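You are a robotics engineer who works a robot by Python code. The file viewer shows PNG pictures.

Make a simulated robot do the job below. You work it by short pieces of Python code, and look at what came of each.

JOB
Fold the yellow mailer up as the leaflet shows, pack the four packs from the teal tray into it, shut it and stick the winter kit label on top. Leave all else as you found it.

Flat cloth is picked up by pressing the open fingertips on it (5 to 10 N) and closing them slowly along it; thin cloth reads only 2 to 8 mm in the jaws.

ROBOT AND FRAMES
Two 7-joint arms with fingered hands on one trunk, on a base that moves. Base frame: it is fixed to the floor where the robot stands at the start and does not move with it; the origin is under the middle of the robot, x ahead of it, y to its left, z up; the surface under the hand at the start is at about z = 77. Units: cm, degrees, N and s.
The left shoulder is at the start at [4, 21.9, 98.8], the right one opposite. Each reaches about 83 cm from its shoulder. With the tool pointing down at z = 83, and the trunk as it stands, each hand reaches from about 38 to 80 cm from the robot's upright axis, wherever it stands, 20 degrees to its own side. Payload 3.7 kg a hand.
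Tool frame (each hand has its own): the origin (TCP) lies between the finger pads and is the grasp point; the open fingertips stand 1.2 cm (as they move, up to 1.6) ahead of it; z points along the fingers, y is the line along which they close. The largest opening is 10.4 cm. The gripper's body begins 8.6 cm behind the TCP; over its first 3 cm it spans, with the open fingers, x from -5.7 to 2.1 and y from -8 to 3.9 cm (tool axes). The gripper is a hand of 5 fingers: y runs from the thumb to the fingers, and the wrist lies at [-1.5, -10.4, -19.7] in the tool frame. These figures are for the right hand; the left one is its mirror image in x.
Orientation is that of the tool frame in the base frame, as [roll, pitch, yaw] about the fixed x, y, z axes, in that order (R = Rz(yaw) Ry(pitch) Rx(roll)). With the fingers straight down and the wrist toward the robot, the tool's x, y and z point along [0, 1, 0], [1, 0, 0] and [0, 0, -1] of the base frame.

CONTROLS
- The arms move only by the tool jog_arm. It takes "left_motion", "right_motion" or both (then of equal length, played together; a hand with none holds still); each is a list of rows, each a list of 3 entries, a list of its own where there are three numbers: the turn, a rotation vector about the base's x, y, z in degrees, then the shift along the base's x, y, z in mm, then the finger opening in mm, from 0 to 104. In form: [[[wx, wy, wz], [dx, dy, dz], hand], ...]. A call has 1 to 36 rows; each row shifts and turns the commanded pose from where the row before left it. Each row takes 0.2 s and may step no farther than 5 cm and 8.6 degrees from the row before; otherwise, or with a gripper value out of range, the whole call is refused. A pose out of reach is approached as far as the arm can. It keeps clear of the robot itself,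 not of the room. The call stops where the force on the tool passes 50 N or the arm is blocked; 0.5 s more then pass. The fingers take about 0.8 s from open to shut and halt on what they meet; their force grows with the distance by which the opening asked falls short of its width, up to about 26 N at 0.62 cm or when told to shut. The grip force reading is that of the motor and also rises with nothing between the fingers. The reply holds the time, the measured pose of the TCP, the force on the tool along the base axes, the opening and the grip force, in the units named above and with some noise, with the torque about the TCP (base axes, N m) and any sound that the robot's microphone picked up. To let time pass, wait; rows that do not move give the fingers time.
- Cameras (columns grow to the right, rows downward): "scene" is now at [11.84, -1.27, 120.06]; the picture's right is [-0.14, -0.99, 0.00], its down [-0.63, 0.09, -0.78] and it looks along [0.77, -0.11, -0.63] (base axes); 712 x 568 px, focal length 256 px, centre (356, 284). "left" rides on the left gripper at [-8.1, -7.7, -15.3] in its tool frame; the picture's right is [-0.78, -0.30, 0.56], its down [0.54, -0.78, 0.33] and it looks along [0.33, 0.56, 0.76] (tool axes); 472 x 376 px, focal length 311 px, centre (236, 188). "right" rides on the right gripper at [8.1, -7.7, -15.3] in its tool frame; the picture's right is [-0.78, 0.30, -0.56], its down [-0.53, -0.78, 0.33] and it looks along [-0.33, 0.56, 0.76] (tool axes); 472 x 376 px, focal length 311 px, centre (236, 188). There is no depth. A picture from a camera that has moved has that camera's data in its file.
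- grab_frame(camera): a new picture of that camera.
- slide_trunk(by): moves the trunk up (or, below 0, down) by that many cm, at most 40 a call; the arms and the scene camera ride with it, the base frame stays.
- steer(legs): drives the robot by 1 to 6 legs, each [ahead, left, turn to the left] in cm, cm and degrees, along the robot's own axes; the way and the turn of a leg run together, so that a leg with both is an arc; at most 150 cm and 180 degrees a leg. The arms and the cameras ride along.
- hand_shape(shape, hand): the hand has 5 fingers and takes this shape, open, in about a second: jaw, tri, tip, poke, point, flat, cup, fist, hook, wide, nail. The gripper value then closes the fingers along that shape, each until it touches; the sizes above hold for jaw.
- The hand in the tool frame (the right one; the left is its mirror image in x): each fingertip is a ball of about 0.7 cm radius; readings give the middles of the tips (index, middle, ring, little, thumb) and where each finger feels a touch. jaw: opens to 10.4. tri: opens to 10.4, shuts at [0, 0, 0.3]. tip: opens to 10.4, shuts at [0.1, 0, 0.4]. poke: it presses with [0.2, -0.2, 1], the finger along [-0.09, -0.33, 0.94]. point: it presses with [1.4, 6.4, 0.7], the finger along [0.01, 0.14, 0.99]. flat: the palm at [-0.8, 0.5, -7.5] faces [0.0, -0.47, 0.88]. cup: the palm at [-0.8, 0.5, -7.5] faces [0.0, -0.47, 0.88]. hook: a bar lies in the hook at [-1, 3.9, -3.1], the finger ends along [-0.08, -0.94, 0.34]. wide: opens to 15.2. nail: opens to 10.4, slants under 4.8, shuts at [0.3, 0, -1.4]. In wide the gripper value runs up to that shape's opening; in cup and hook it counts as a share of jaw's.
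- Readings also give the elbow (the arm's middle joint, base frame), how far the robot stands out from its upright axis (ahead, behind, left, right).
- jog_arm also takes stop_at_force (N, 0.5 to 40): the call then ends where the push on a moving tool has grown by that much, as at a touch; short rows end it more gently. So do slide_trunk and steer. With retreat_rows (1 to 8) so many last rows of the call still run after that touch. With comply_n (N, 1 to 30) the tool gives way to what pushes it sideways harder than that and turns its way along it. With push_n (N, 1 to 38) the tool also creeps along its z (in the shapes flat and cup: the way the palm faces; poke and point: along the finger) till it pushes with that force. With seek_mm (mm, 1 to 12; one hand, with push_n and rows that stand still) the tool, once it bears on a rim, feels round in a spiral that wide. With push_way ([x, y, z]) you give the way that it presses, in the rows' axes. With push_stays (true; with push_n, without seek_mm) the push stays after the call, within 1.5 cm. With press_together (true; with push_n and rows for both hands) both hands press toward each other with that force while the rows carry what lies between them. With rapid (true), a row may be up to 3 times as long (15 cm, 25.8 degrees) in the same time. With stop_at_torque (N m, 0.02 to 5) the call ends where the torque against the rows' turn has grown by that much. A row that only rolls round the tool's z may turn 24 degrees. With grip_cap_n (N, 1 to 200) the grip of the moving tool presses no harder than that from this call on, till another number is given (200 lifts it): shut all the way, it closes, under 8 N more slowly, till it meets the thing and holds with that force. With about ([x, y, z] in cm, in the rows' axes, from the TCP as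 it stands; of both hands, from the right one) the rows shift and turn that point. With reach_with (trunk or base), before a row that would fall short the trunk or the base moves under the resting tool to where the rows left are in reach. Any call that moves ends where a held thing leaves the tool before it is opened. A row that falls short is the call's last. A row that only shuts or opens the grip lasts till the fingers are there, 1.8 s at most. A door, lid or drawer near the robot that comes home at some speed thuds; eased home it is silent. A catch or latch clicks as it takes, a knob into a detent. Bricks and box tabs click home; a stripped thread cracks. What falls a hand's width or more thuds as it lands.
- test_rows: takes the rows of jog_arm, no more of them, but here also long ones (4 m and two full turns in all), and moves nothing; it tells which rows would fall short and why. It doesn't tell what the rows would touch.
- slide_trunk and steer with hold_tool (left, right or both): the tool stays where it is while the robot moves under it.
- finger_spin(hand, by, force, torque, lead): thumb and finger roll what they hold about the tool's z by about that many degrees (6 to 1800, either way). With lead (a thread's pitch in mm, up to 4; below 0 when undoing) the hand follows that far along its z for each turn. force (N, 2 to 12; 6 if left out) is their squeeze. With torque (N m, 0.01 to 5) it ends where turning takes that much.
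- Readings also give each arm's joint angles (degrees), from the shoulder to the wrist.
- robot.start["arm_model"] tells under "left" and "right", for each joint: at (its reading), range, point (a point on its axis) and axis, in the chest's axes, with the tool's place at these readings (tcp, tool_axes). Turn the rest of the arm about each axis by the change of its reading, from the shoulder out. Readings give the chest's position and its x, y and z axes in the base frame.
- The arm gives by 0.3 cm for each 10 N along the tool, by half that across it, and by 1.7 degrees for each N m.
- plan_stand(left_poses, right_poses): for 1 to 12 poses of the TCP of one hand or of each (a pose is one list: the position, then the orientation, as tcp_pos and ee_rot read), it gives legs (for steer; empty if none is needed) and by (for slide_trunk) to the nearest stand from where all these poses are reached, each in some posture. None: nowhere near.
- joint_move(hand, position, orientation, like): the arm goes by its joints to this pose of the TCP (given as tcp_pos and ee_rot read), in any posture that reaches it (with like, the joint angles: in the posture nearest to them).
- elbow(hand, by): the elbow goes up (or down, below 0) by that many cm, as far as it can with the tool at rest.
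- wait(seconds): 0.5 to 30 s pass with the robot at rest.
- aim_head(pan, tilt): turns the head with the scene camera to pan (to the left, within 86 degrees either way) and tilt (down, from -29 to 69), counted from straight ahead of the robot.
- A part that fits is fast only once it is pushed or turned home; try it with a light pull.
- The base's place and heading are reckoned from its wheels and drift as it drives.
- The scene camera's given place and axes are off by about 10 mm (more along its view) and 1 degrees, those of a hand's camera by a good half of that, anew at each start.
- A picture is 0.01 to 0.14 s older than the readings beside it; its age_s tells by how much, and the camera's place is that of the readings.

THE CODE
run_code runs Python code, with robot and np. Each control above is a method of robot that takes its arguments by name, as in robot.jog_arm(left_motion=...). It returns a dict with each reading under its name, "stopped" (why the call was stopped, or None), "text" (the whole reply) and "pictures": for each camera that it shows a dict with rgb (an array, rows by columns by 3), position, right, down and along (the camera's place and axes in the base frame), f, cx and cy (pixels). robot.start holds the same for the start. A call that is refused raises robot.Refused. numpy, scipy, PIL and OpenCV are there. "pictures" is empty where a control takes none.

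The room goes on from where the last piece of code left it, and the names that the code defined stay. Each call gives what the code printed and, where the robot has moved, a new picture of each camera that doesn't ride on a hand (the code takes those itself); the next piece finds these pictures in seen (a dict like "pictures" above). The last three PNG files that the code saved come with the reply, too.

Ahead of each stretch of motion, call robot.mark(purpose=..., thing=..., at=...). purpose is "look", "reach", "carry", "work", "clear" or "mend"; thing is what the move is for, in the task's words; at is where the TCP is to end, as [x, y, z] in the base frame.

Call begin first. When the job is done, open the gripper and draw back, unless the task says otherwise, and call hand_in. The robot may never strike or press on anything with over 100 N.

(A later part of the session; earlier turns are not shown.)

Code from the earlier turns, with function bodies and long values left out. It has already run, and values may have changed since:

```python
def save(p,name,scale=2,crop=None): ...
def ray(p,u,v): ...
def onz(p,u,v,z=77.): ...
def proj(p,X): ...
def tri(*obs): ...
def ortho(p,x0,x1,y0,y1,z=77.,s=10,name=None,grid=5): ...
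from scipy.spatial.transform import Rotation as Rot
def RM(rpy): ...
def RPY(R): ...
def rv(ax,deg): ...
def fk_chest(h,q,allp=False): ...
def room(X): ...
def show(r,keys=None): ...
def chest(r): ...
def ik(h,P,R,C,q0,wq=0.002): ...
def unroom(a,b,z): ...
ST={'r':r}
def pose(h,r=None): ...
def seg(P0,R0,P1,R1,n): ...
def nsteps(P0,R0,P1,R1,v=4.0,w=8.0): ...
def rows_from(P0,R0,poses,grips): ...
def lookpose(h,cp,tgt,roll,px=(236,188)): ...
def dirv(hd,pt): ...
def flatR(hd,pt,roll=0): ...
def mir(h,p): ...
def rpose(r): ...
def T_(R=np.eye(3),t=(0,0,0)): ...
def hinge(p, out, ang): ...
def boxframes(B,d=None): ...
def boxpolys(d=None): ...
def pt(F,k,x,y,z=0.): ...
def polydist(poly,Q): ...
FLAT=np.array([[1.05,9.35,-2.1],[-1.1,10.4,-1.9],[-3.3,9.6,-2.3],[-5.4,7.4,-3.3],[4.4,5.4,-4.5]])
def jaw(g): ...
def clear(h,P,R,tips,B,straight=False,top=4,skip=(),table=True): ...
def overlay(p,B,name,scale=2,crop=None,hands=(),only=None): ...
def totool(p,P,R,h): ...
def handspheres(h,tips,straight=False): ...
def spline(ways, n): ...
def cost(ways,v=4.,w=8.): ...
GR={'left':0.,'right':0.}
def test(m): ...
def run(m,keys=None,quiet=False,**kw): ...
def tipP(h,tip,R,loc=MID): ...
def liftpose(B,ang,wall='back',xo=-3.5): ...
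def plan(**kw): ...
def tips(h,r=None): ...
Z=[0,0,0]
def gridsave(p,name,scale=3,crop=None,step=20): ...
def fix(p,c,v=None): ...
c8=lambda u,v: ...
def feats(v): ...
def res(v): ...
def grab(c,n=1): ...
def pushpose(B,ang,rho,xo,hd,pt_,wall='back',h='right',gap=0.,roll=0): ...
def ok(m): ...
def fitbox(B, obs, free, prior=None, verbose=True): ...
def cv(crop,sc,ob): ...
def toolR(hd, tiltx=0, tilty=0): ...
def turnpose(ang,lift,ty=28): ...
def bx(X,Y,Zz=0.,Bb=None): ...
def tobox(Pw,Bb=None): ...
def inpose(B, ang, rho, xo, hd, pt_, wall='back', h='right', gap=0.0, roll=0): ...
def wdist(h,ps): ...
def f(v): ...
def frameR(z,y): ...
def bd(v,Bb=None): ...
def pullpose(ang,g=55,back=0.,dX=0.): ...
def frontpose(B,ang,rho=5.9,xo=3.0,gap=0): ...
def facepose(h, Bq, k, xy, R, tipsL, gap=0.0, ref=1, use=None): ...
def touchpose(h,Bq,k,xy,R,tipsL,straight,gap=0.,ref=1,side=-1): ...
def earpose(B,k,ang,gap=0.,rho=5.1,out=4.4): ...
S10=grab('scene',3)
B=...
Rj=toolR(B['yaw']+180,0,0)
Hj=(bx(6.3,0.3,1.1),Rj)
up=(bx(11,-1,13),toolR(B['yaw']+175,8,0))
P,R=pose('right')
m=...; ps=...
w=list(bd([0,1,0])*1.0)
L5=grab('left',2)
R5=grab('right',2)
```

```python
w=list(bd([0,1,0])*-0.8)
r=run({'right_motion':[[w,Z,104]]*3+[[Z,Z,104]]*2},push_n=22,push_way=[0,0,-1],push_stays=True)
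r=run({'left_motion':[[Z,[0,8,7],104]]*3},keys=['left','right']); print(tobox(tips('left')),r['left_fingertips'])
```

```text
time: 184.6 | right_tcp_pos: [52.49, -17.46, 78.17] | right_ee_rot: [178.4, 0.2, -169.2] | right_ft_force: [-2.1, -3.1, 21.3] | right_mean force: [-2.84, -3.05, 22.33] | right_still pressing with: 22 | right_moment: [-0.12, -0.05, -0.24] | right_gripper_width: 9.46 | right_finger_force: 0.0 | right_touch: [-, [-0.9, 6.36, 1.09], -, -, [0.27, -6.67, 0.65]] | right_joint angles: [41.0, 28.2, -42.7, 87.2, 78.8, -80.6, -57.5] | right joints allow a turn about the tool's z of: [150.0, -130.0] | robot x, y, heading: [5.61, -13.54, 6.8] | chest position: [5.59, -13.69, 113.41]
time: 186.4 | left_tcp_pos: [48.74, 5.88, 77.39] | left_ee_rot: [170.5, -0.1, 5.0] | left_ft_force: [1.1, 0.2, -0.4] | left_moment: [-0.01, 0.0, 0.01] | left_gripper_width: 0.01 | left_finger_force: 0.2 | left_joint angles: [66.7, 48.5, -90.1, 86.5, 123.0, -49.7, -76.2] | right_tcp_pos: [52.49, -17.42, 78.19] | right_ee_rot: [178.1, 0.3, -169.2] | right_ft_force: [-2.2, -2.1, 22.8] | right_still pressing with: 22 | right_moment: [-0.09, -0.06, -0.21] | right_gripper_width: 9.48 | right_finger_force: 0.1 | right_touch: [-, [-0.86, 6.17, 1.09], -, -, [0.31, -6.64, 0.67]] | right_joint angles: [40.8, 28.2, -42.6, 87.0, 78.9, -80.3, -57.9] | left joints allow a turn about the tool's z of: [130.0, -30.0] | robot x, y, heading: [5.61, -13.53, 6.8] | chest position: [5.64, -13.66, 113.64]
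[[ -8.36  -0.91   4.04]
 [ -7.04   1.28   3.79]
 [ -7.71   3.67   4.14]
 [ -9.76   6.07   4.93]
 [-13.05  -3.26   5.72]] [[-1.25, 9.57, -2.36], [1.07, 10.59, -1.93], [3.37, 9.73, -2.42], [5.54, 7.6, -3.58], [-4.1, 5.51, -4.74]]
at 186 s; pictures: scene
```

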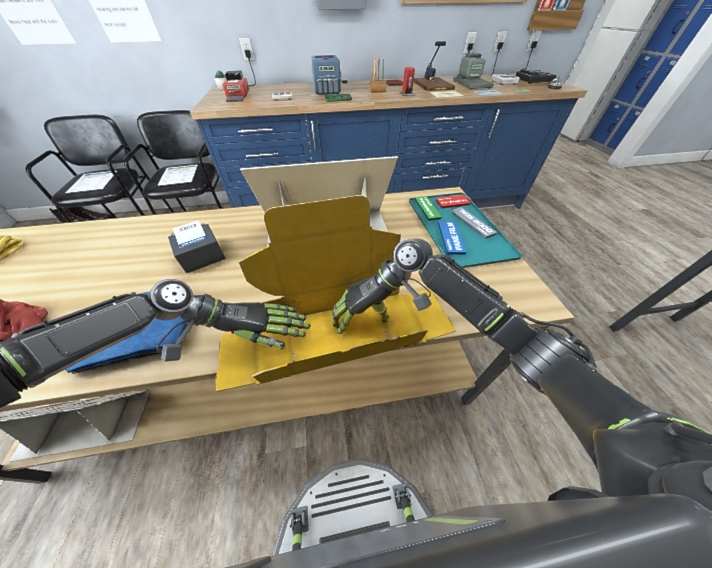

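```python
def earpose(B,k,ang,gap=0.,lean=None):
    h='right' if k[-1]=='R' else 'left'; s=1 if h=='right' else -1; sx=np.sign(boxpolys()[k][1][0])
    wall='front' if k[1]=='f' else 'back'
    Bq=dict(B,**{k:ang}); Bq[wall]=lean if lean is not None else np.interp(ang,[0,15,70,120],[B[wall],92,92,88])
    if k[1]=='b':
        R=flatR(B['yaw']+90+s*np.interp(ang,[0,40,120],[76,82,72]),-19,s*np.interp(ang,[0,40,80],[105,105,90]))
        out=np.interp(ang,[0,20,45,120],[4.5,4.7,5.4,5.4]); rho=np.interp(ang,[0,120],[4.6,4.4])
    else:
        R=flatR(B['yaw']+90+s*np.interp(ang,[0,60,120],[28,60,95]),-24,s*np.interp(ang,[0,60,120],[15,25,35]))
        out=np.interp(ang,[0,60,120],[4.9,5.3,5.4]); rho=np.interp(ang,[0,60,120],[2.9,3.0,3.6])
    return touchpose(h,Bq,k,(sx*rho,out),R,FLAT,True,gap),Bq
def contacts(h,P,R,tipsL,Bq,k,straight=True):
    c,rad,nm=handspheres(h,tipsL,straight); F=boxframes(Bq); Q=(c@R.T+P-F[k][:3,3])@F[k][:3,:3]; dd=polydist(boxpolys()[k],Q)-rad-0.08
    return [(nm[i],np.abs(Q[i,:2]).round(1).tolist(),round(dd[i],1)) for i in np.argsort(dd)[:2]]
for k in ('ebL','efL'):
  for a in (0,15,30,60,90,122):
    w,Bq=earpose(B,k,a)
    if k=='efL': Bq['ebL']=80
    print(k,a,wdist('left',[w]),tobox(mir('left',FLAT[1])@w[1].T+w[0]),contacts('left',*w,FLAT,Bq,k),clear('left',*w,FLAT,Bq,True,3)[1:])
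pre,_=earpose(B,'ebL',0,gap=1.3)
P,R=pose('left')
Lw=[tipP('left',bx(-19,1.5,5.5),flatR(B['yaw']+5,-19,-35)),tipP('left',bx(-22.5,7,5.3),flatR(B['yaw']+12,-19,-85)),(pre[0]+bd([-4.5,0,0.3]),pre[1]),pre]
m,ps=plan(left=Lw,v=3); print([clear('left',P,R,FLAT,B,True,1) for (P,R) in ps['left']]); test(m)
print([(room(P+R@[1.5,-10.45,-19.7]).round().tolist(),(P+R@[1.5,-10.45,-19.7])[2].round()) for P,R in ps['left'][::4]])
```

```text
ebL 0 [57.] [-16.3   10.19   4.34] [('ring', [3.3, 7.3], np.float64(0.0)), ('mid', [5.6, 7.6], np.float64(0.3))] [(0.8, 'outL', 'littip'), (0.9, 'inL', 'littip')]
ebL 15 [55.] [-16.64   7.73   4.58] [('ringtip', [2.9, 6.2], np.float64(0.0)), ('ring', [3.5, 7.7], np.float64(0.3))] [(1.0, 'inL', 'littip'), (1.0, 'spL', 'littip')]
ebL 30 [55.] [-16.54   5.89   4.49] [('ringtip', [2.9, 6.7], np.float64(0.0)), ('midtip', [4.5, 5.0], np.float64(0.1))] [(0.9, 'inL', 'littip'), (0.9, 'spL', 'littip')]
ebL 60 [52.] [-15.18   3.36   4.35] [('midtip', [4.5, 5.4], np.float64(0.0)), ('idxtip', [6.9, 5.5], np.float64(0.2))] [(0.6, 'outL', 'littip'), (0.7, 'spL', 'littip')]
ebL 90 [49.] [-12.59   2.37   4.41] [('midtip', [4.4, 5.4], np.float64(0.0)), ('idxtip', [6.8, 5.8], np.float64(0.2))] [(0.6, 'outL', 'littip'), (0.8, 'table', 'littip')]
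ebL 122 [47.] [-9.61  2.96  4.57] [('midtip', [4.4, 5.4], np.float64(0.0)), ('idxtip', [6.8, 5.7], np.float64(0.4))] [(0.8, 'outL', 'littip'), (1.0, 'table', 'littip')]
efL 0 [21.] [-16.7   -9.08   2.72] [('midtip', [2.9, 4.9], np.float64(0.0)), ('ringtip', [2.7, 7.3], np.float64(0.0))] [(2.1, 'outL', 'ringtip'), (2.5, 'spL', 'ringtip')]
efL 15 [24.] [-16.83  -7.17   2.9 ] [('midtip', [2.9, 5.0], np.float64(0.0)), ('ringtip', [2.7, 7.3], np.float64(0.3))] [(1.9, 'outL', 'ringtip'), (2.0, 'spL', 'ringtip')]
efL 30 [27.] [-16.61  -5.83   2.88] [('midtip', [3.0, 5.1], np.float64(0.0)), ('ringtip', [2.6, 7.4], np.float64(0.6))] [(1.8, 'outL', 'ringtip'), (2.0, 'inL', 'littip')]
efL 60 [33.] [-15.13  -3.5    2.85] [('midtip', [3.0, 5.3], np.float64(0.0)), ('idxtip', [3.9, 3.2], np.float64(0.7))] [(1.6, 'inL', 'littip'), (1.6, 'outL', 'ringtip')]
efL 90 [40.] [-12.59  -2.43   3.26] [('midtip', [3.3, 5.4], np.float64(0.0)), ('idxtip', [4.4, 3.2], np.float64(0.2))] [(1.5, 'ebL', 'ringtip'), (1.7, 'outL', 'littip')]
efL 122 [46.] [-9.93 -2.73  3.78] [('idxtip', [5.0, 3.5], np.float64(0.0)), ('midtip', [3.6, 5.4], np.float64(0.4))] [(0.0, 'efL', 'idxtip'), (2.0, 'outL', 'littip')]
[[(2.2, 'ebL', 'littip')], [(2.7, 'ebL', 'littip')], [(3.1, 'ebL', 'littip')], [(3.7, 'ebL', 'littip')], [(3.5, 'inL', 'littip')], [(3.2, 'inL', 'littip')], [(3.0, 'inL', 'littip')], [(2.8, 'inL', 'littip')], [(2.5, 'inL', 'littip')], [(2.3, 'inL', 'littip')], [(2.0, 'inL', 'littip')], [(1.8, 'inL', 'littip')], [(1.5, 'inL', 'littip')], [(1.4, 'inL', 'littip')], [(1.4, 'table', 'littip')], [(1.1, 'table', 'littip')], [(0.8, 'table', 'littip')]]
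TEST 17 every row is in reach
left fingertips at the last pose, as now bent (base frame): [[59.2, 7.4, 83.7], [58.8, 6.9, 81.3], [57.7, 8.1, 79.6], [55.9, 10.6, 78.4], [58.5, 10.9, 87.9]]
[([50.0, 16.0], np.float64(95.0)), ([49.0, 25.0], np.float64(96.0)), ([51.0, 29.0], np.float64(94.0)), ([53.0, 32.0], np.float64(91.0)), ([56.0, 26.0], np.float64(88.0))]
at 189 s; pictures: scene
```

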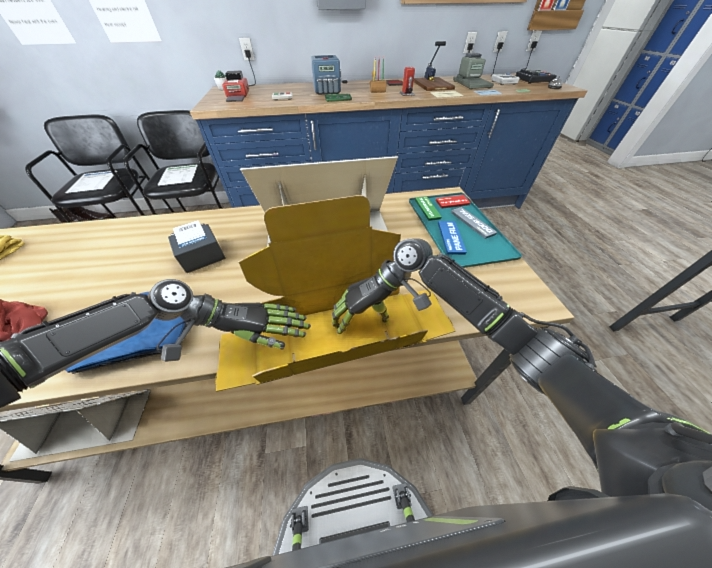

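```python
def earpose(B,k,ang,gap=0.,lean=None):
    h='right' if k[-1]=='R' else 'left'; s=1 if h=='right' else -1; sx=np.sign(boxpolys()[k][1][0])
    wall='front' if k[1]=='f' else 'back'
    Bq=dict(B,**{k:ang}); Bq[wall]=lean if lean is not None else np.interp(ang,[0,15,70,120],[B[wall],92,92,88])
    if k[1]=='b':
        R=flatR(B['yaw']+90+s*np.interp(ang,[0,40,120],[76,82,72]),-21.5,s*np.interp(ang,[0,40,80],[105,105,90]))
        out=np.interp(ang,[0,20,45,120],[4.3,4.6,5.4,5.4]); rho=np.interp(ang,[0,120],[4.6,4.5])
    else:
        R=flatR(B['yaw']+90+s*np.interp(ang,[0,60,120],[36,62,95]),np.interp(ang,[0,50],[-14,-23]),s*np.interp(ang,[0,60,120],[20,30,45]))
        out=np.interp(ang,[0,60,120],[4.4,5.3,5.5]); rho=np.interp(ang,[0,60,120],[3.0,3.2,3.8])
    return touchpose(h,Bq,k,(sx*rho,out),R,FLAT,True,gap),Bq
pre,_=earpose(B,'ebL',0,gap=1.3)
Lw=[tipP('left',bx(-19,1.5,5.5),flatR(B['yaw']+5,-20,-35)),tipP('left',bx(-22.5,7,5.3),flatR(B['yaw']+12,-21,-85)),(pre[0]+bd([-4.5,0,0.3]),pre[1]),pre]
m,ps=plan(left=Lw,v=3)
robot.mark(purpose='reach',thing='yellow mailer',at=list(pre[0]))
if ok(m):
    r=run(m); L5=grab('left',2); R5=grab('right',2); overlay(L5,B,'a.png',2); overlay(R5,B,'b.png',2)
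```

```text
time: 192.6 | left_tcp_pos: [50.8, 10.19, 86.95] | left_ee_rot: [-84.6, 64.0, 151.3] | left_ft_force: [0.5, -0.6, 0.3] | left_moment: [0.02, 0.02, -0.04] | left_gripper_width: 0.01 | left_finger_force: 0.1 | left_joint angles: [51.0, 38.8, -58.3, 48.3, 141.2, -88.1, 6.9] | left joints allow a turn about the tool's z of: [40.0, -70.0] | robot x, y, heading: [5.61, -13.53, 6.9] | chest position: [5.74, -13.68, 113.45]
at 193 s; pictures: scene, a.png, b.png
```

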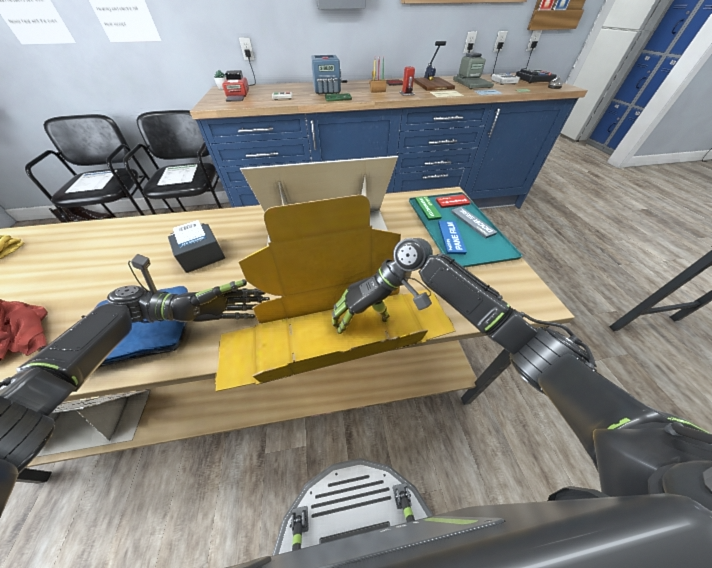

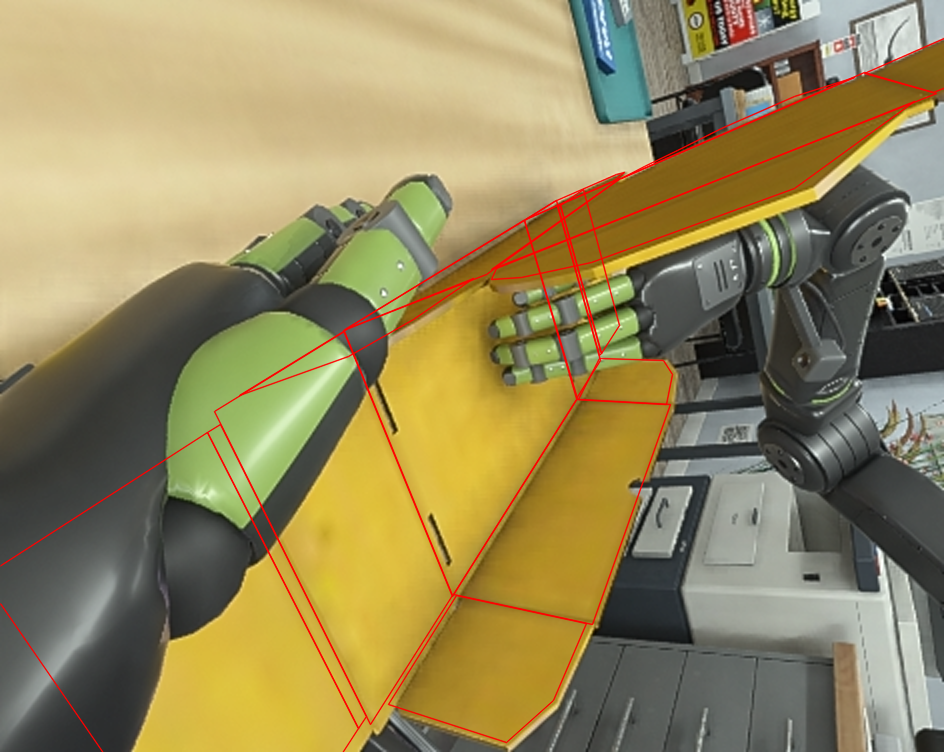

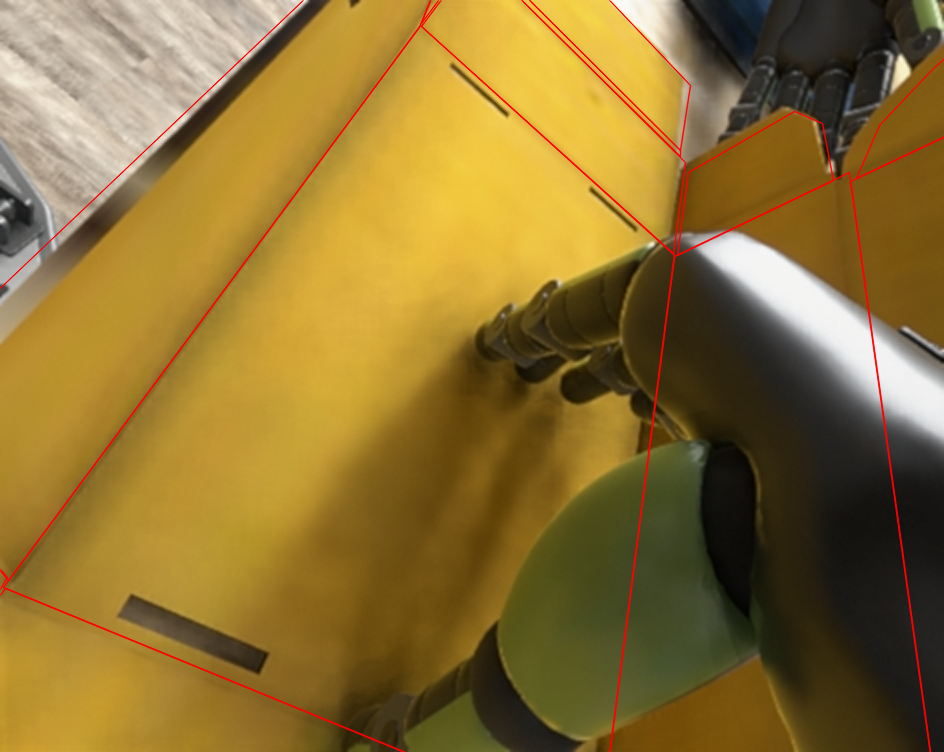

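```python
Rw=[earpose(B,'ebL',a)[0] for a in (0,15,30,45)]
m,ps=plan(left=Rw,v=1.0,w=4)
robot.mark(purpose='work',thing='yellow mailer',at=list(earpose(B,'ebL',122)[0][0]))
if ok(m):
    r=run(m,keys=['left','right']); Bq=earpose(B,'ebL',45)[1]
    L5=grab('left',2); R5=grab('right',2); overlay(L5,Bq,'a.png',2); overlay(R5,Bq,'b.png',2)
```

```text
time: 195.4 | left_tcp_pos: [43.64, 9.77, 87.21] | left_ee_rot: [-88.0, 65.0, 143.0] | left_ft_force: [2.1, 0.9, -0.1] | left_moment: [0.03, -0.13, 0.16] | left_gripper_width: 0.01 | left_finger_force: 0.0 | left_touch: [-, [1.01, 10.79, -1.53], -, -, -] | left_joint angles: [42.5, 49.5, -56.0, 69.2, 141.5, -83.9, 7.4] | right_tcp_pos: [52.38, -17.3, 78.19] | right_ee_rot: [177.9, 0.4, -168.9] | right_ft_force: [-2.4, -2.3, 23.8] | right_still pressing with: 22 | right_moment: [-0.1, -0.06, -0.07] | right_gripper_width: 9.4 | right_finger_force: 0.1 | right_touch: [-, [-0.85, 6.2, 1.21], -, -, [0.43, -6.67, 0.67]] | right_joint angles: [40.9, 28.2, -42.6, 86.9, 79.1, -80.5, -58.2] | left joints allow a turn about the tool's z of: [60.0, -100.0] | robot x, y, heading: [5.61, -13.53, 6.9] | chest position: [5.67, -13.64, 113.5]
at 196 s; pictures: scene, a.png, b.png
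```

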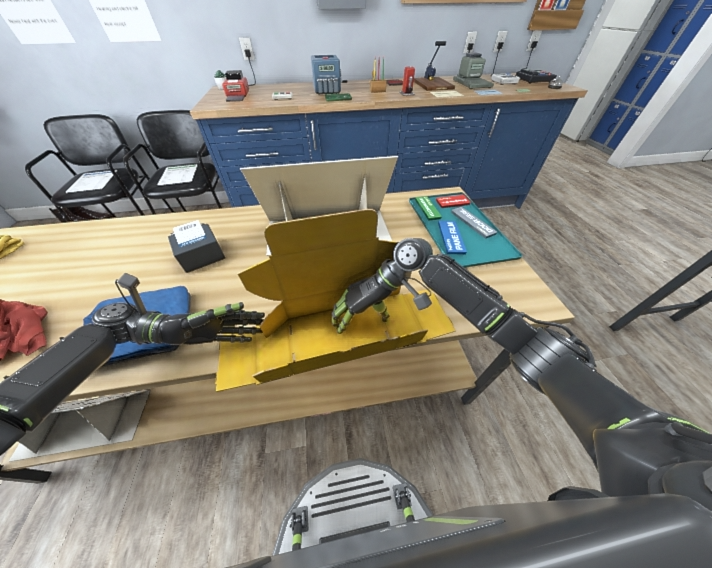

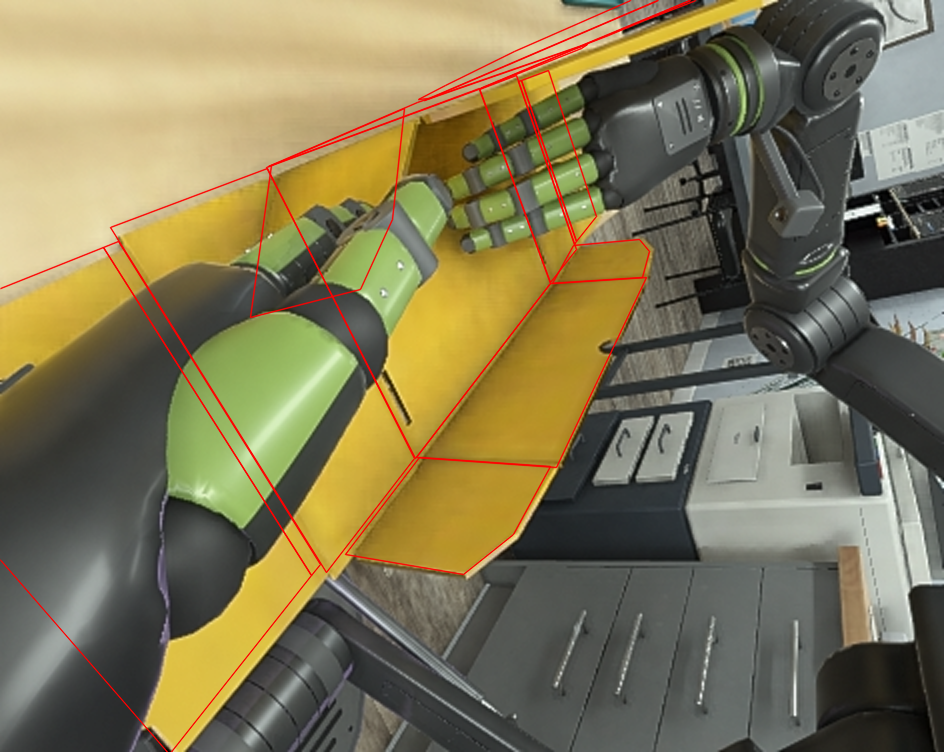

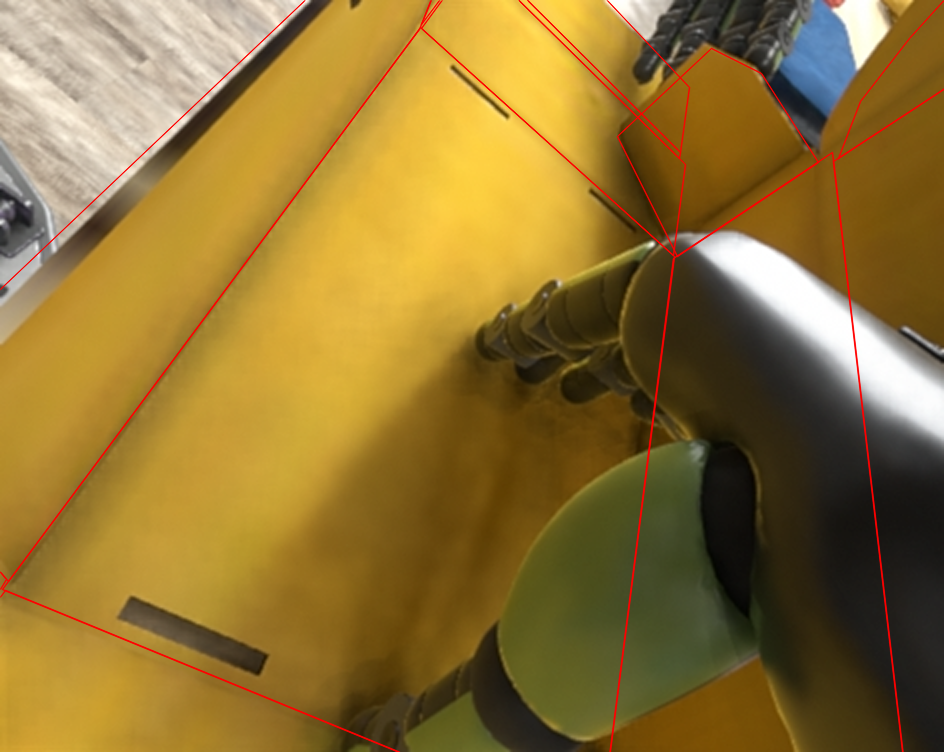

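```python
Rw=[earpose(B,'ebL',a)[0] for a in (60,80,100,112,125)]
m,ps=plan(left=Rw,v=1.1,w=4)
if ok(m):
    r=run(m,keys=['left']); Bq=earpose(B,'ebL',125)[1]
    R5=grab('right',1); overlay(R5,Bq,'a.png',2)
    Rw=[earpose(B,'ebL',a)[0] for a in (105,85)]; Rw.append((Rw[-1][0]+bd([-5,-0.5,1]),Rw[-1][1]))
    m,ps=plan(left=Rw,v=1.6,w=4)
    robot.mark(purpose='clear',thing='yellow mailer',at=list(Rw[-1][0]))
    r=run(m); Bq=dict(B,ebL=85)
    L5=grab('left',2); R5=grab('right',2); overlay(L5,Bq,'b.png',2); overlay(R5,Bq,'c.png',2)
```

```text
time: 200.4 | left_tcp_pos: [42.71, 1.65, 86.1] | left_ee_rot: [-118.6, 68.2, 118.9] | left_ft_force: [-0.2, -0.3, 1.0] | left_moment: [0.02, -0.04, 0.04] | left_gripper_width: 0.01 | left_finger_force: 0.1 | left_touch: [-, [0.57, 11.34, -1.88], -, -, -] | left_joint angles: [38.2, 51.3, -56.7, 89.7, 133.0, -60.7, 8.7] | left joints allow a turn about the tool's z of: [90.0, -130.0] | robot x, y, heading: [5.61, -13.53, 6.8] | chest position: [5.57, -13.6, 113.68]
time: 202.4 | left_tcp_pos: [39.78, 10.82, 86.37] | left_ee_rot: [-117.3, 68.4, 115.2] | left_ft_force: [-1.1, -0.4, 0.5] | left_moment: [0.03, 0.0, -0.01] | left_gripper_width: 0.01 | left_finger_force: 0.1 | left_joint angles: [36.0, 57.7, -52.1, 81.9, 138.4, -77.0, -0.6] | left joints allow a turn about the tool's z of: [70.0, -130.0] | robot x, y, heading: [5.61, -13.53, 6.8] | chest position: [5.57, -13.58, 113.68]
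at 203 s; pictures: scene, a.png, b.png, c.png
```

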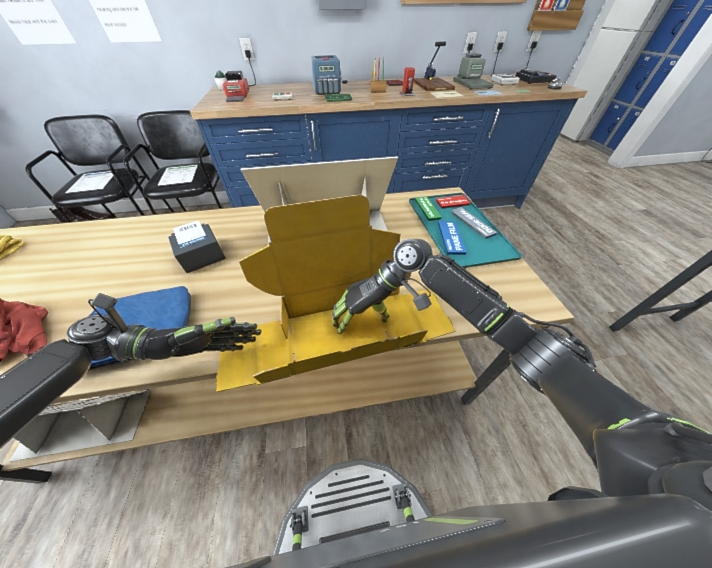

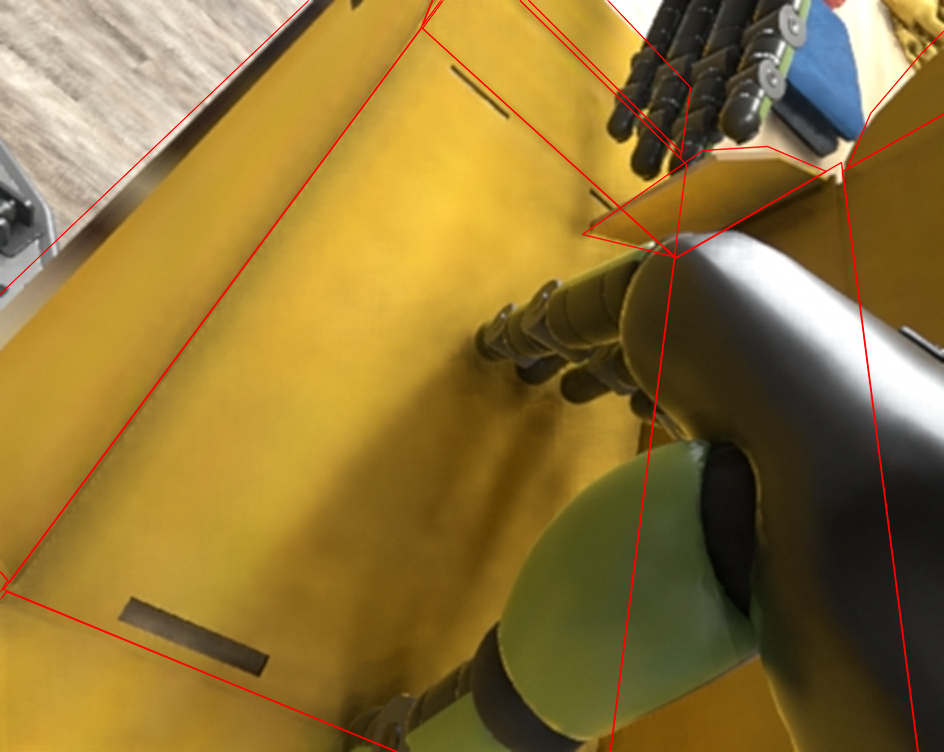

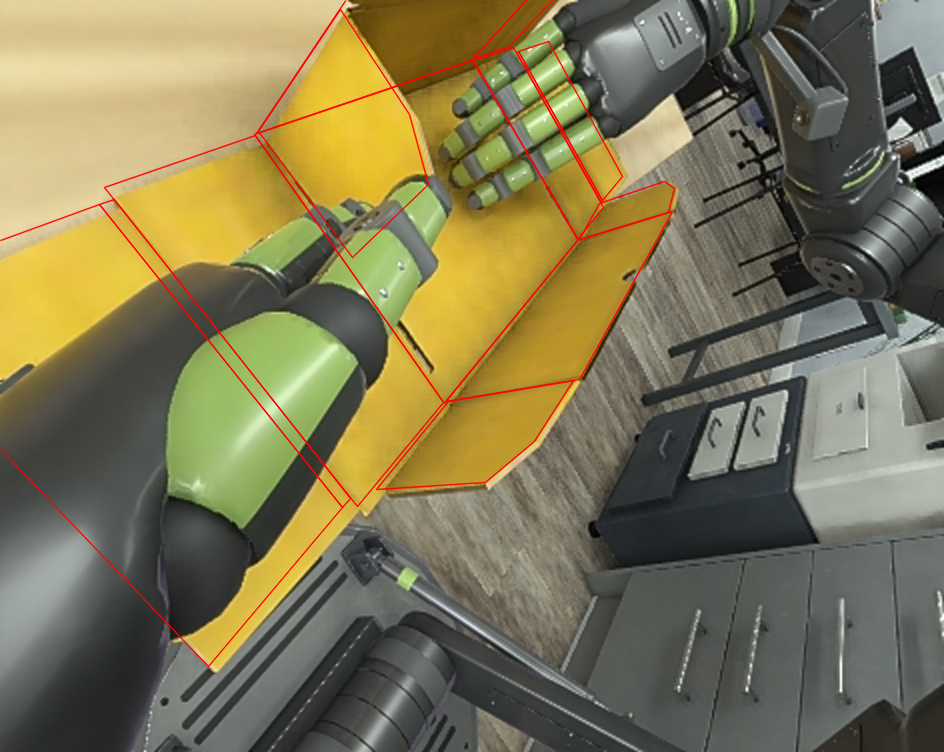

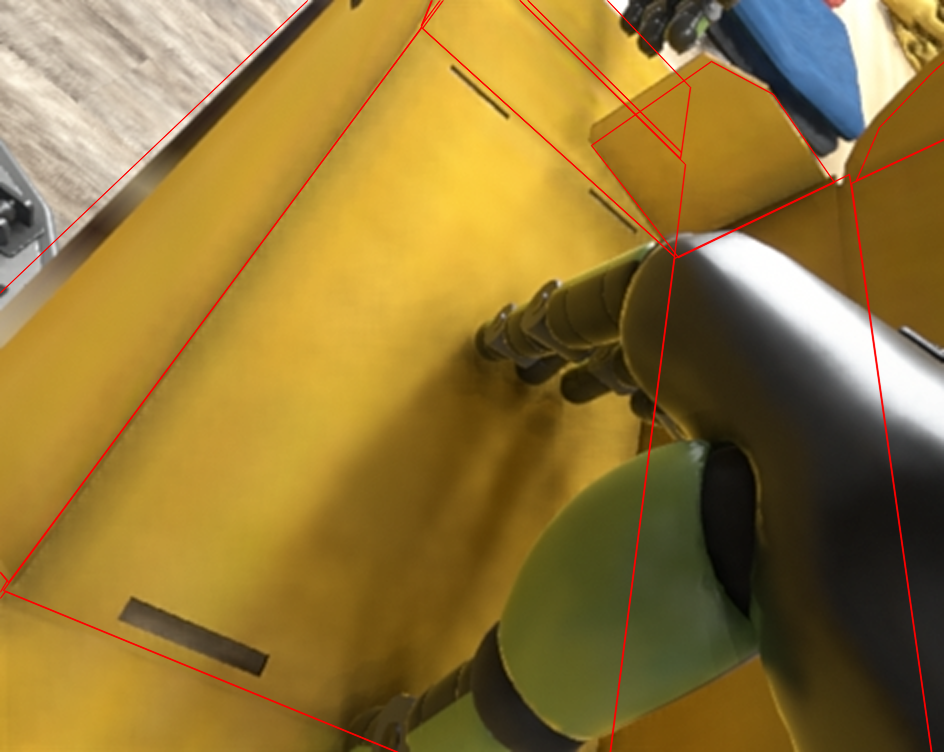

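```python
B['ebL']=83
def wallpose(B,ang,gap=0.,X=-7.5):
    R=flatR(B['yaw']+90-np.interp(ang,[80,134],[56,52]),np.interp(ang,[80,134],[-6,-24]))
    return touchpose('left',dict(B,front=ang),'front',(-X,np.interp(ang,[80,134],[5.7,5.3])),R,FLAT,True,gap)
for a in (80,110,134): w=wallpose(B,a); print(wdist('left',[w]),contacts('left',*w,FLAT,dict(B,front=a),'front'),clear('left',*w,FLAT,dict(B,front=a),True,3)[1:])
print(clear('right',*pose('right'),jaw(104),dict(B,front=135),top=5,table=False))
for a in (0,15,30,60,90,124):
    w,Bq=earpose(dict(B,front=87),'efL',a); print(a,wdist('left',[w]),tobox(mir('left',FLAT[1])@w[1].T+w[0]),contacts('left',*w,FLAT,Bq,'efL'),clear('left',*w,FLAT,Bq,True,3))
Lw=[tipP('left',bx(-23,-5,6),flatR(-62,-17,-55)),tipP('left',bx(-20,-13.5,6),flatR(-50,-10,-20)),wallpose(B,80,gap=1.5)]
m,ps=plan(left=Lw,v=3); print([clear('left',P,R,FLAT,B,True,1) for (P,R) in ps['left']],wdist('left',ps['left'])); test(m)
```

```text
[27.] [('ringtip', [9.5, 5.5], np.float64(0.0)), ('littip', [12.6, 5.6], np.float64(0.1))] [(0.0, 'front', 'ringtip'), (4.8, 'base', 'ringtip')]
[25.] [('ringtip', [9.5, 6.1], np.float64(0.0)), ('littip', [12.6, 6.7], np.float64(0.3))] [(0.0, 'front', 'ringtip'), (5.0, 'base', 'midtip')]
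[26.] [('ringtip', [9.5, 6.4], np.float64(0.0)), ('littip', [12.6, 7.2], np.float64(0.6))] [(0.4, 'efL', 'littip'), (4.0, 'base', 'midtip')]
[(-0.3, 'base', 'thtip'), (-0.3, 'outR', 'thtip'), (0.9, 'front', 'th'), (1.5, 'efR', 'th'), (2.7, 'back', 'littip')]
0 [25.] [-16.2   -9.07   2.94] [('ringtip', [2.4, 6.7], np.float64(0.0)), ('midtip', [3.0, 4.4], np.float64(0.3))] [(0.0, 'efL', 'ringtip'), (1.8, 'outL', 'ringtip'), (2.4, 'inL', 'littip')]
15 [27.] [-16.47  -7.26   3.03] [('midtip', [3.1, 4.6], np.float64(0.0)), ('ringtip', [2.5, 6.9], np.float64(0.0))] [(0.0, 'efL', 'midtip'), (1.5, 'inL', 'littip'), (1.7, 'outL', 'ringtip')]
30 [29.] [-16.39  -5.95   3.04] [('midtip', [3.1, 4.8], np.float64(0.0)), ('ringtip', [2.5, 7.1], np.float64(0.4))] [(0.0, 'efL', 'midtip'), (1.5, 'inL', 'littip'), (1.7, 'outL', 'ringtip')]
60 [35.] [-15.13  -3.5    3.05] [('midtip', [3.2, 5.3], np.float64(0.0)), ('idxtip', [4.3, 3.3], np.float64(0.7))] [(0.0, 'efL', 'midtip'), (1.4, 'spL', 'littip'), (1.5, 'inL', 'littip')]
90 [41.] [-12.59  -2.38   3.46] [('midtip', [3.5, 5.4], np.float64(0.0)), ('idxtip', [4.9, 3.4], np.float64(0.1))] [(0.0, 'efL', 'midtip'), (1.4, 'outL', 'littip'), (1.6, 'table', 'littip')]
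124 [47.] [-9.74 -2.69  3.98] [('idxtip', [5.4, 3.8], np.float64(0.0)), ('midtip', [3.8, 5.5], np.float64(0.4))] [(0.0, 'efL', 'idxtip'), (0.4, 'ebL', 'littip'), (1.6, 'outL', 'littip')]
[[(1.6, 'inL', 'littip')], [(1.8, 'inL', 'littip')], [(2.1, 'inL', 'littip')], [(2.4, 'inL', 'littip')], [(2.7, 'inL', 'littip')], [(3.0, 'inL', 'littip')], [(3.3, 'inL', 'littip')], [(3.1, 'efL', 'midtip')], [(3.4, 'efL', 'midtip')], [(3.9, 'efL', 'ringtip')], [(3.2, 'efL', 'ringtip')], [(2.8, 'efL', 'ringtip')], [(2.0, 'efL', 'littip')], [(1.1, 'efL', 'littip')]] [48. 47. 46. 44. 43. 40. 38. 35. 32. 30. 29. 27. 26. 26.]
TEST 14 every row is in reach
left fingertips at the last pose, as now bent (base frame): [[35.1, -7.4, 82.6], [37.5, -6.6, 82.5], [38.4, -4.4, 82.7], [38.2, -1.1, 83.0], [29.8, -6.3, 83.2]]
at 205 s; pictures: scene
```

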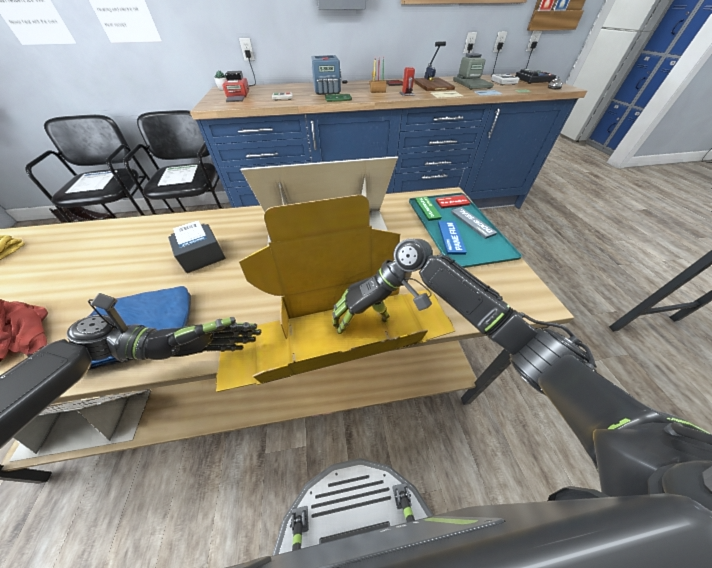

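```python
Lw=[tipP('left',bx(-23,-5,6),flatR(-62,-17,-55)),tipP('left',bx(-19,-14,6),flatR(-50,-10,-20)),wallpose(B,80,gap=1.8,X=-4.5)]
m,ps=plan(left=Lw,v=3)
robot.mark(purpose='reach',thing='yellow mailer',at=list(Lw[-1][0]))
if ok(m):
    r=run(m,quiet=True)
    Lw=[wallpose(B,a,X=-4.5) for a in (85,100,115,125,135)]
    m,ps=plan(left=Lw,v=1.3,w=4)
    robot.mark(purpose='work',thing='yellow mailer',at=list(Lw[-1][0]))
    if ok(m):
        r=run(m,keys=['left','right']); R5=grab('right'); overlay(R5,dict(B,front=133),'a.png',2)
        pre=earpose(dict(B,front=85),'efL',0,gap=1.8)[0]
        Lw=[wallpose(B,a,X=-4.5) for a in (115,95)]+[wallpose(B,82,gap=1.3,X=-6),pre]
        m,ps=plan(left=Lw,v=1.8,w=5); print([clear('left',P,R,FLAT,dict(B,front=87),True,1) for (P,R) in ps['left']])
        robot.mark(purpose='reach',thing='yellow mailer',at=list(pre[0]))
        if ok(m):
            r=run(m); R5=grab('right',2); overlay(R5,dict(B,front=87),'b.png',2); S10=grab('scene',2); overlay(S10,dict(B,front=87),'c.png',5,(210,260,470,400))
```

```text
time: 212.1 | left_tcp_pos: [36.46, -1.95, 79.67] | left_ee_rot: [175.5, -0.2, 49.0] | left_ft_force: [-4.3, -1.0, 0.8] | left_moment: [-0.04, -0.24, -0.25] | left_gripper_width: 0.01 | left_finger_force: 0.1 | left_touch: [-, -, [3.44, 10.54, -2.36], -, -] | left_joint angles: [-4.4, 17.2, -19.3, 136.9, 28.4, -85.2, -12.9] | right_tcp_pos: [52.38, -17.14, 78.19] | right_ee_rot: [178.0, 0.7, -168.9] | right_ft_force: [1.8, 0.2, 21.9] | right_still pressing with: 22 | right_moment: [-0.18, -0.1, -0.07] | right_gripper_width: 9.39 | right_finger_force: 0.1 | right_touch: [-, [-0.78, 6.18, 1.27], -, -, [0.24, -6.62, 0.81]] | right_joint angles: [40.9, 28.1, -42.7, 86.8, 78.8, -80.2, -58.2] | left joints allow a turn about the tool's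 z of: [280.0, -50.0] | robot x, y, heading: [5.6, -13.53, 6.8] | chest position: [5.49, -13.63, 113.7]
[[(-0.9, 'front', 'ring')], [(-0.7, 'front', 'lit')], [(-0.5, 'front', 'littip')], [(1.6, 'front', 'littip')], [(2.1, 'efL', 'littip')], [(2.4, 'efL', 'littip')], [(2.5, 'efL', 'ringtip')], [(2.5, 'efL', 'ringtip')], [(2.4, 'efL', 'ringtip')], [(2.2, 'efL', 'ringtip')], [(1.9, 'efL', 'ringtip')]]
time: 215.8 | left_tcp_pos: [27.0, 3.6, 76.31] | left_ee_rot: [167.2, 19.3, 70.7] | left_ft_force: [-0.7, -0.4, 0.2] | left_moment: [0.01, 0.0, 0.02] | left_gripper_width: 0.01 | left_finger_force: 0.1 | left_joint angles: [-45.0, 22.2, 4.3, 140.7, 47.6, -49.0, -12.8] | left joints allow a turn about the tool's z of: [260.0, -10.0] | robot x, y, heading: [5.61, -13.53, 6.8] | chest position: [5.46, -13.61, 113.71]
at 217 s; pictures: scene, a.png, b.png, c.png
```

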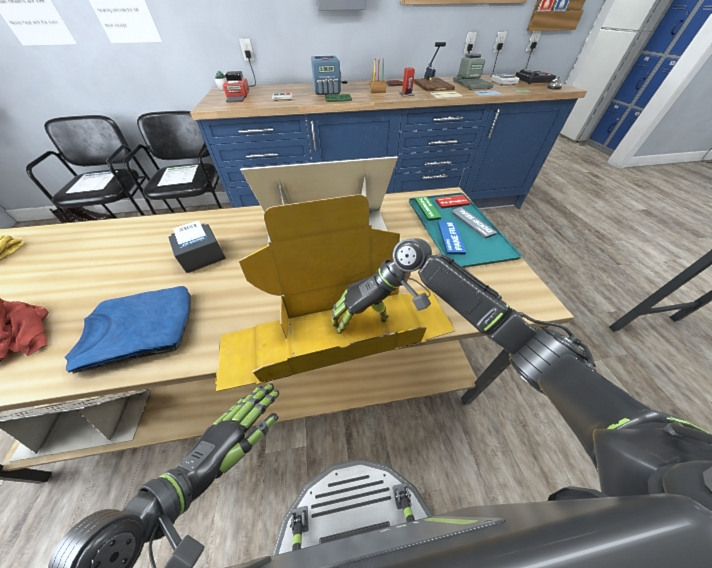

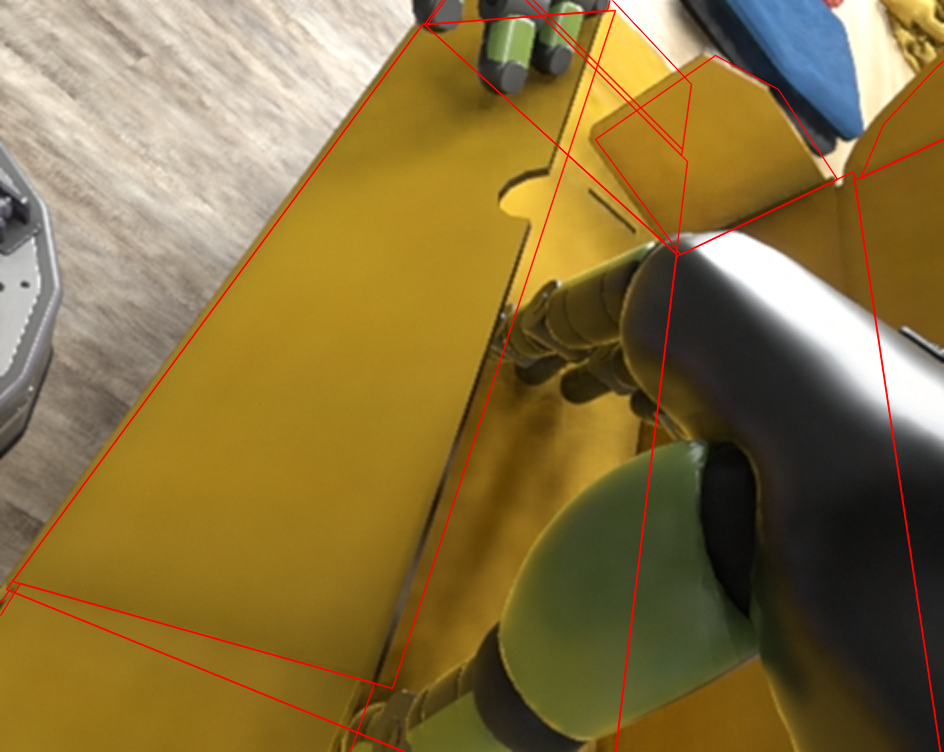

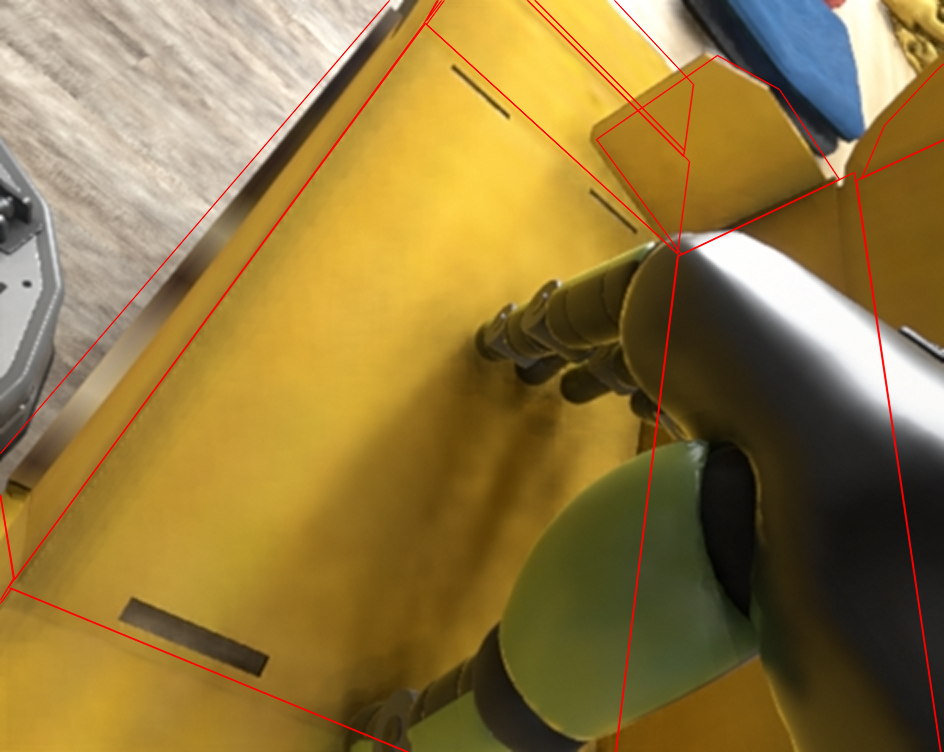

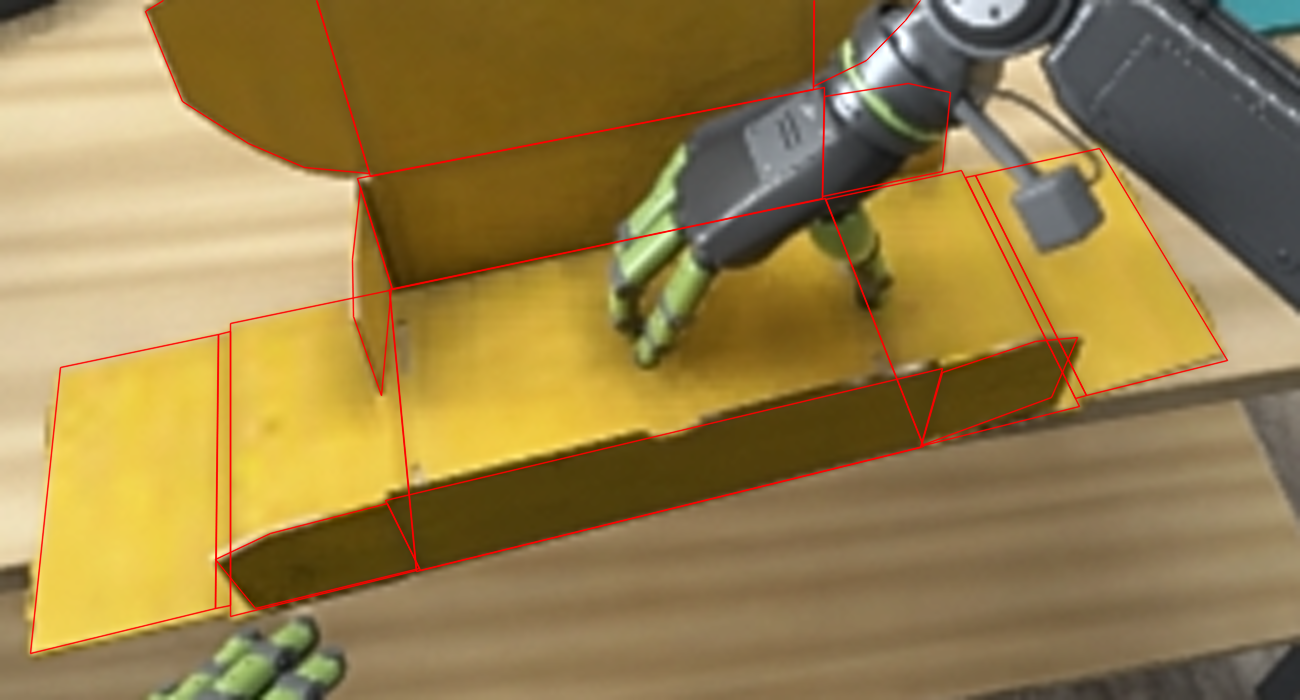

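```python
B['front']=89
Lw=[earpose(B,'efL',a,lean=l)[0] for a,l in ((0,89),(12,95),(28,94),(45,93))]
m,ps=plan(left=Lw,v=1.0,w=4)
robot.mark(purpose='work',thing='yellow mailer',at=list(earpose(B,'efL',125)[0][0]))
if ok(m):
    r=run(m,keys=['left','right']); Bq=dict(B,efL=45,front=93)
    R5=grab('right',2); overlay(R5,Bq,'b.png',2); S10=grab('scene',2); overlay(S10,Bq,'c.png',5,(190,260,450,420))
```

```text
time: 219.3 | left_tcp_pos: [33.53, 7.39, 78.19] | left_ee_rot: [176.9, 25.7, 56.7] | left_ft_force: [-1.2, 0.4, 0.1] | left_moment: [0.0, 0.02, 0.04] | left_gripper_width: 0.01 | left_finger_force: 0.1 | left_touch: [-, [0.71, 11.42, -1.97], -, -, -] | left_joint angles: [-13.3, 40.0, -0.5, 124.7, 72.7, -70.2, -10.1] | right_tcp_pos: [52.41, -17.14, 78.18] | right_ee_rot: [178.2, 0.6, -168.8] | right_ft_force: [0.7, -1.8, 22.9] | right_still pressing with: 22 | right_moment: [-0.2, -0.08, 0.03] | right_gripper_width: 9.41 | right_finger_force: 0.1 | right_touch: [-, [-0.88, 6.15, 1.12], -, -, [0.39, -6.64, 0.74]] | right_joint angles: [41.0, 28.1, -42.7, 86.7, 78.9, -80.4, -58.4] | left joints allow a turn about the tool's z of: [190.0, -80.0] | robot x, y, heading: [5.61, -13.53, 6.9] | chest position: [5.6, -13.72, 113.65]
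at 220 s; pictures: scene, b.png, c.png
```

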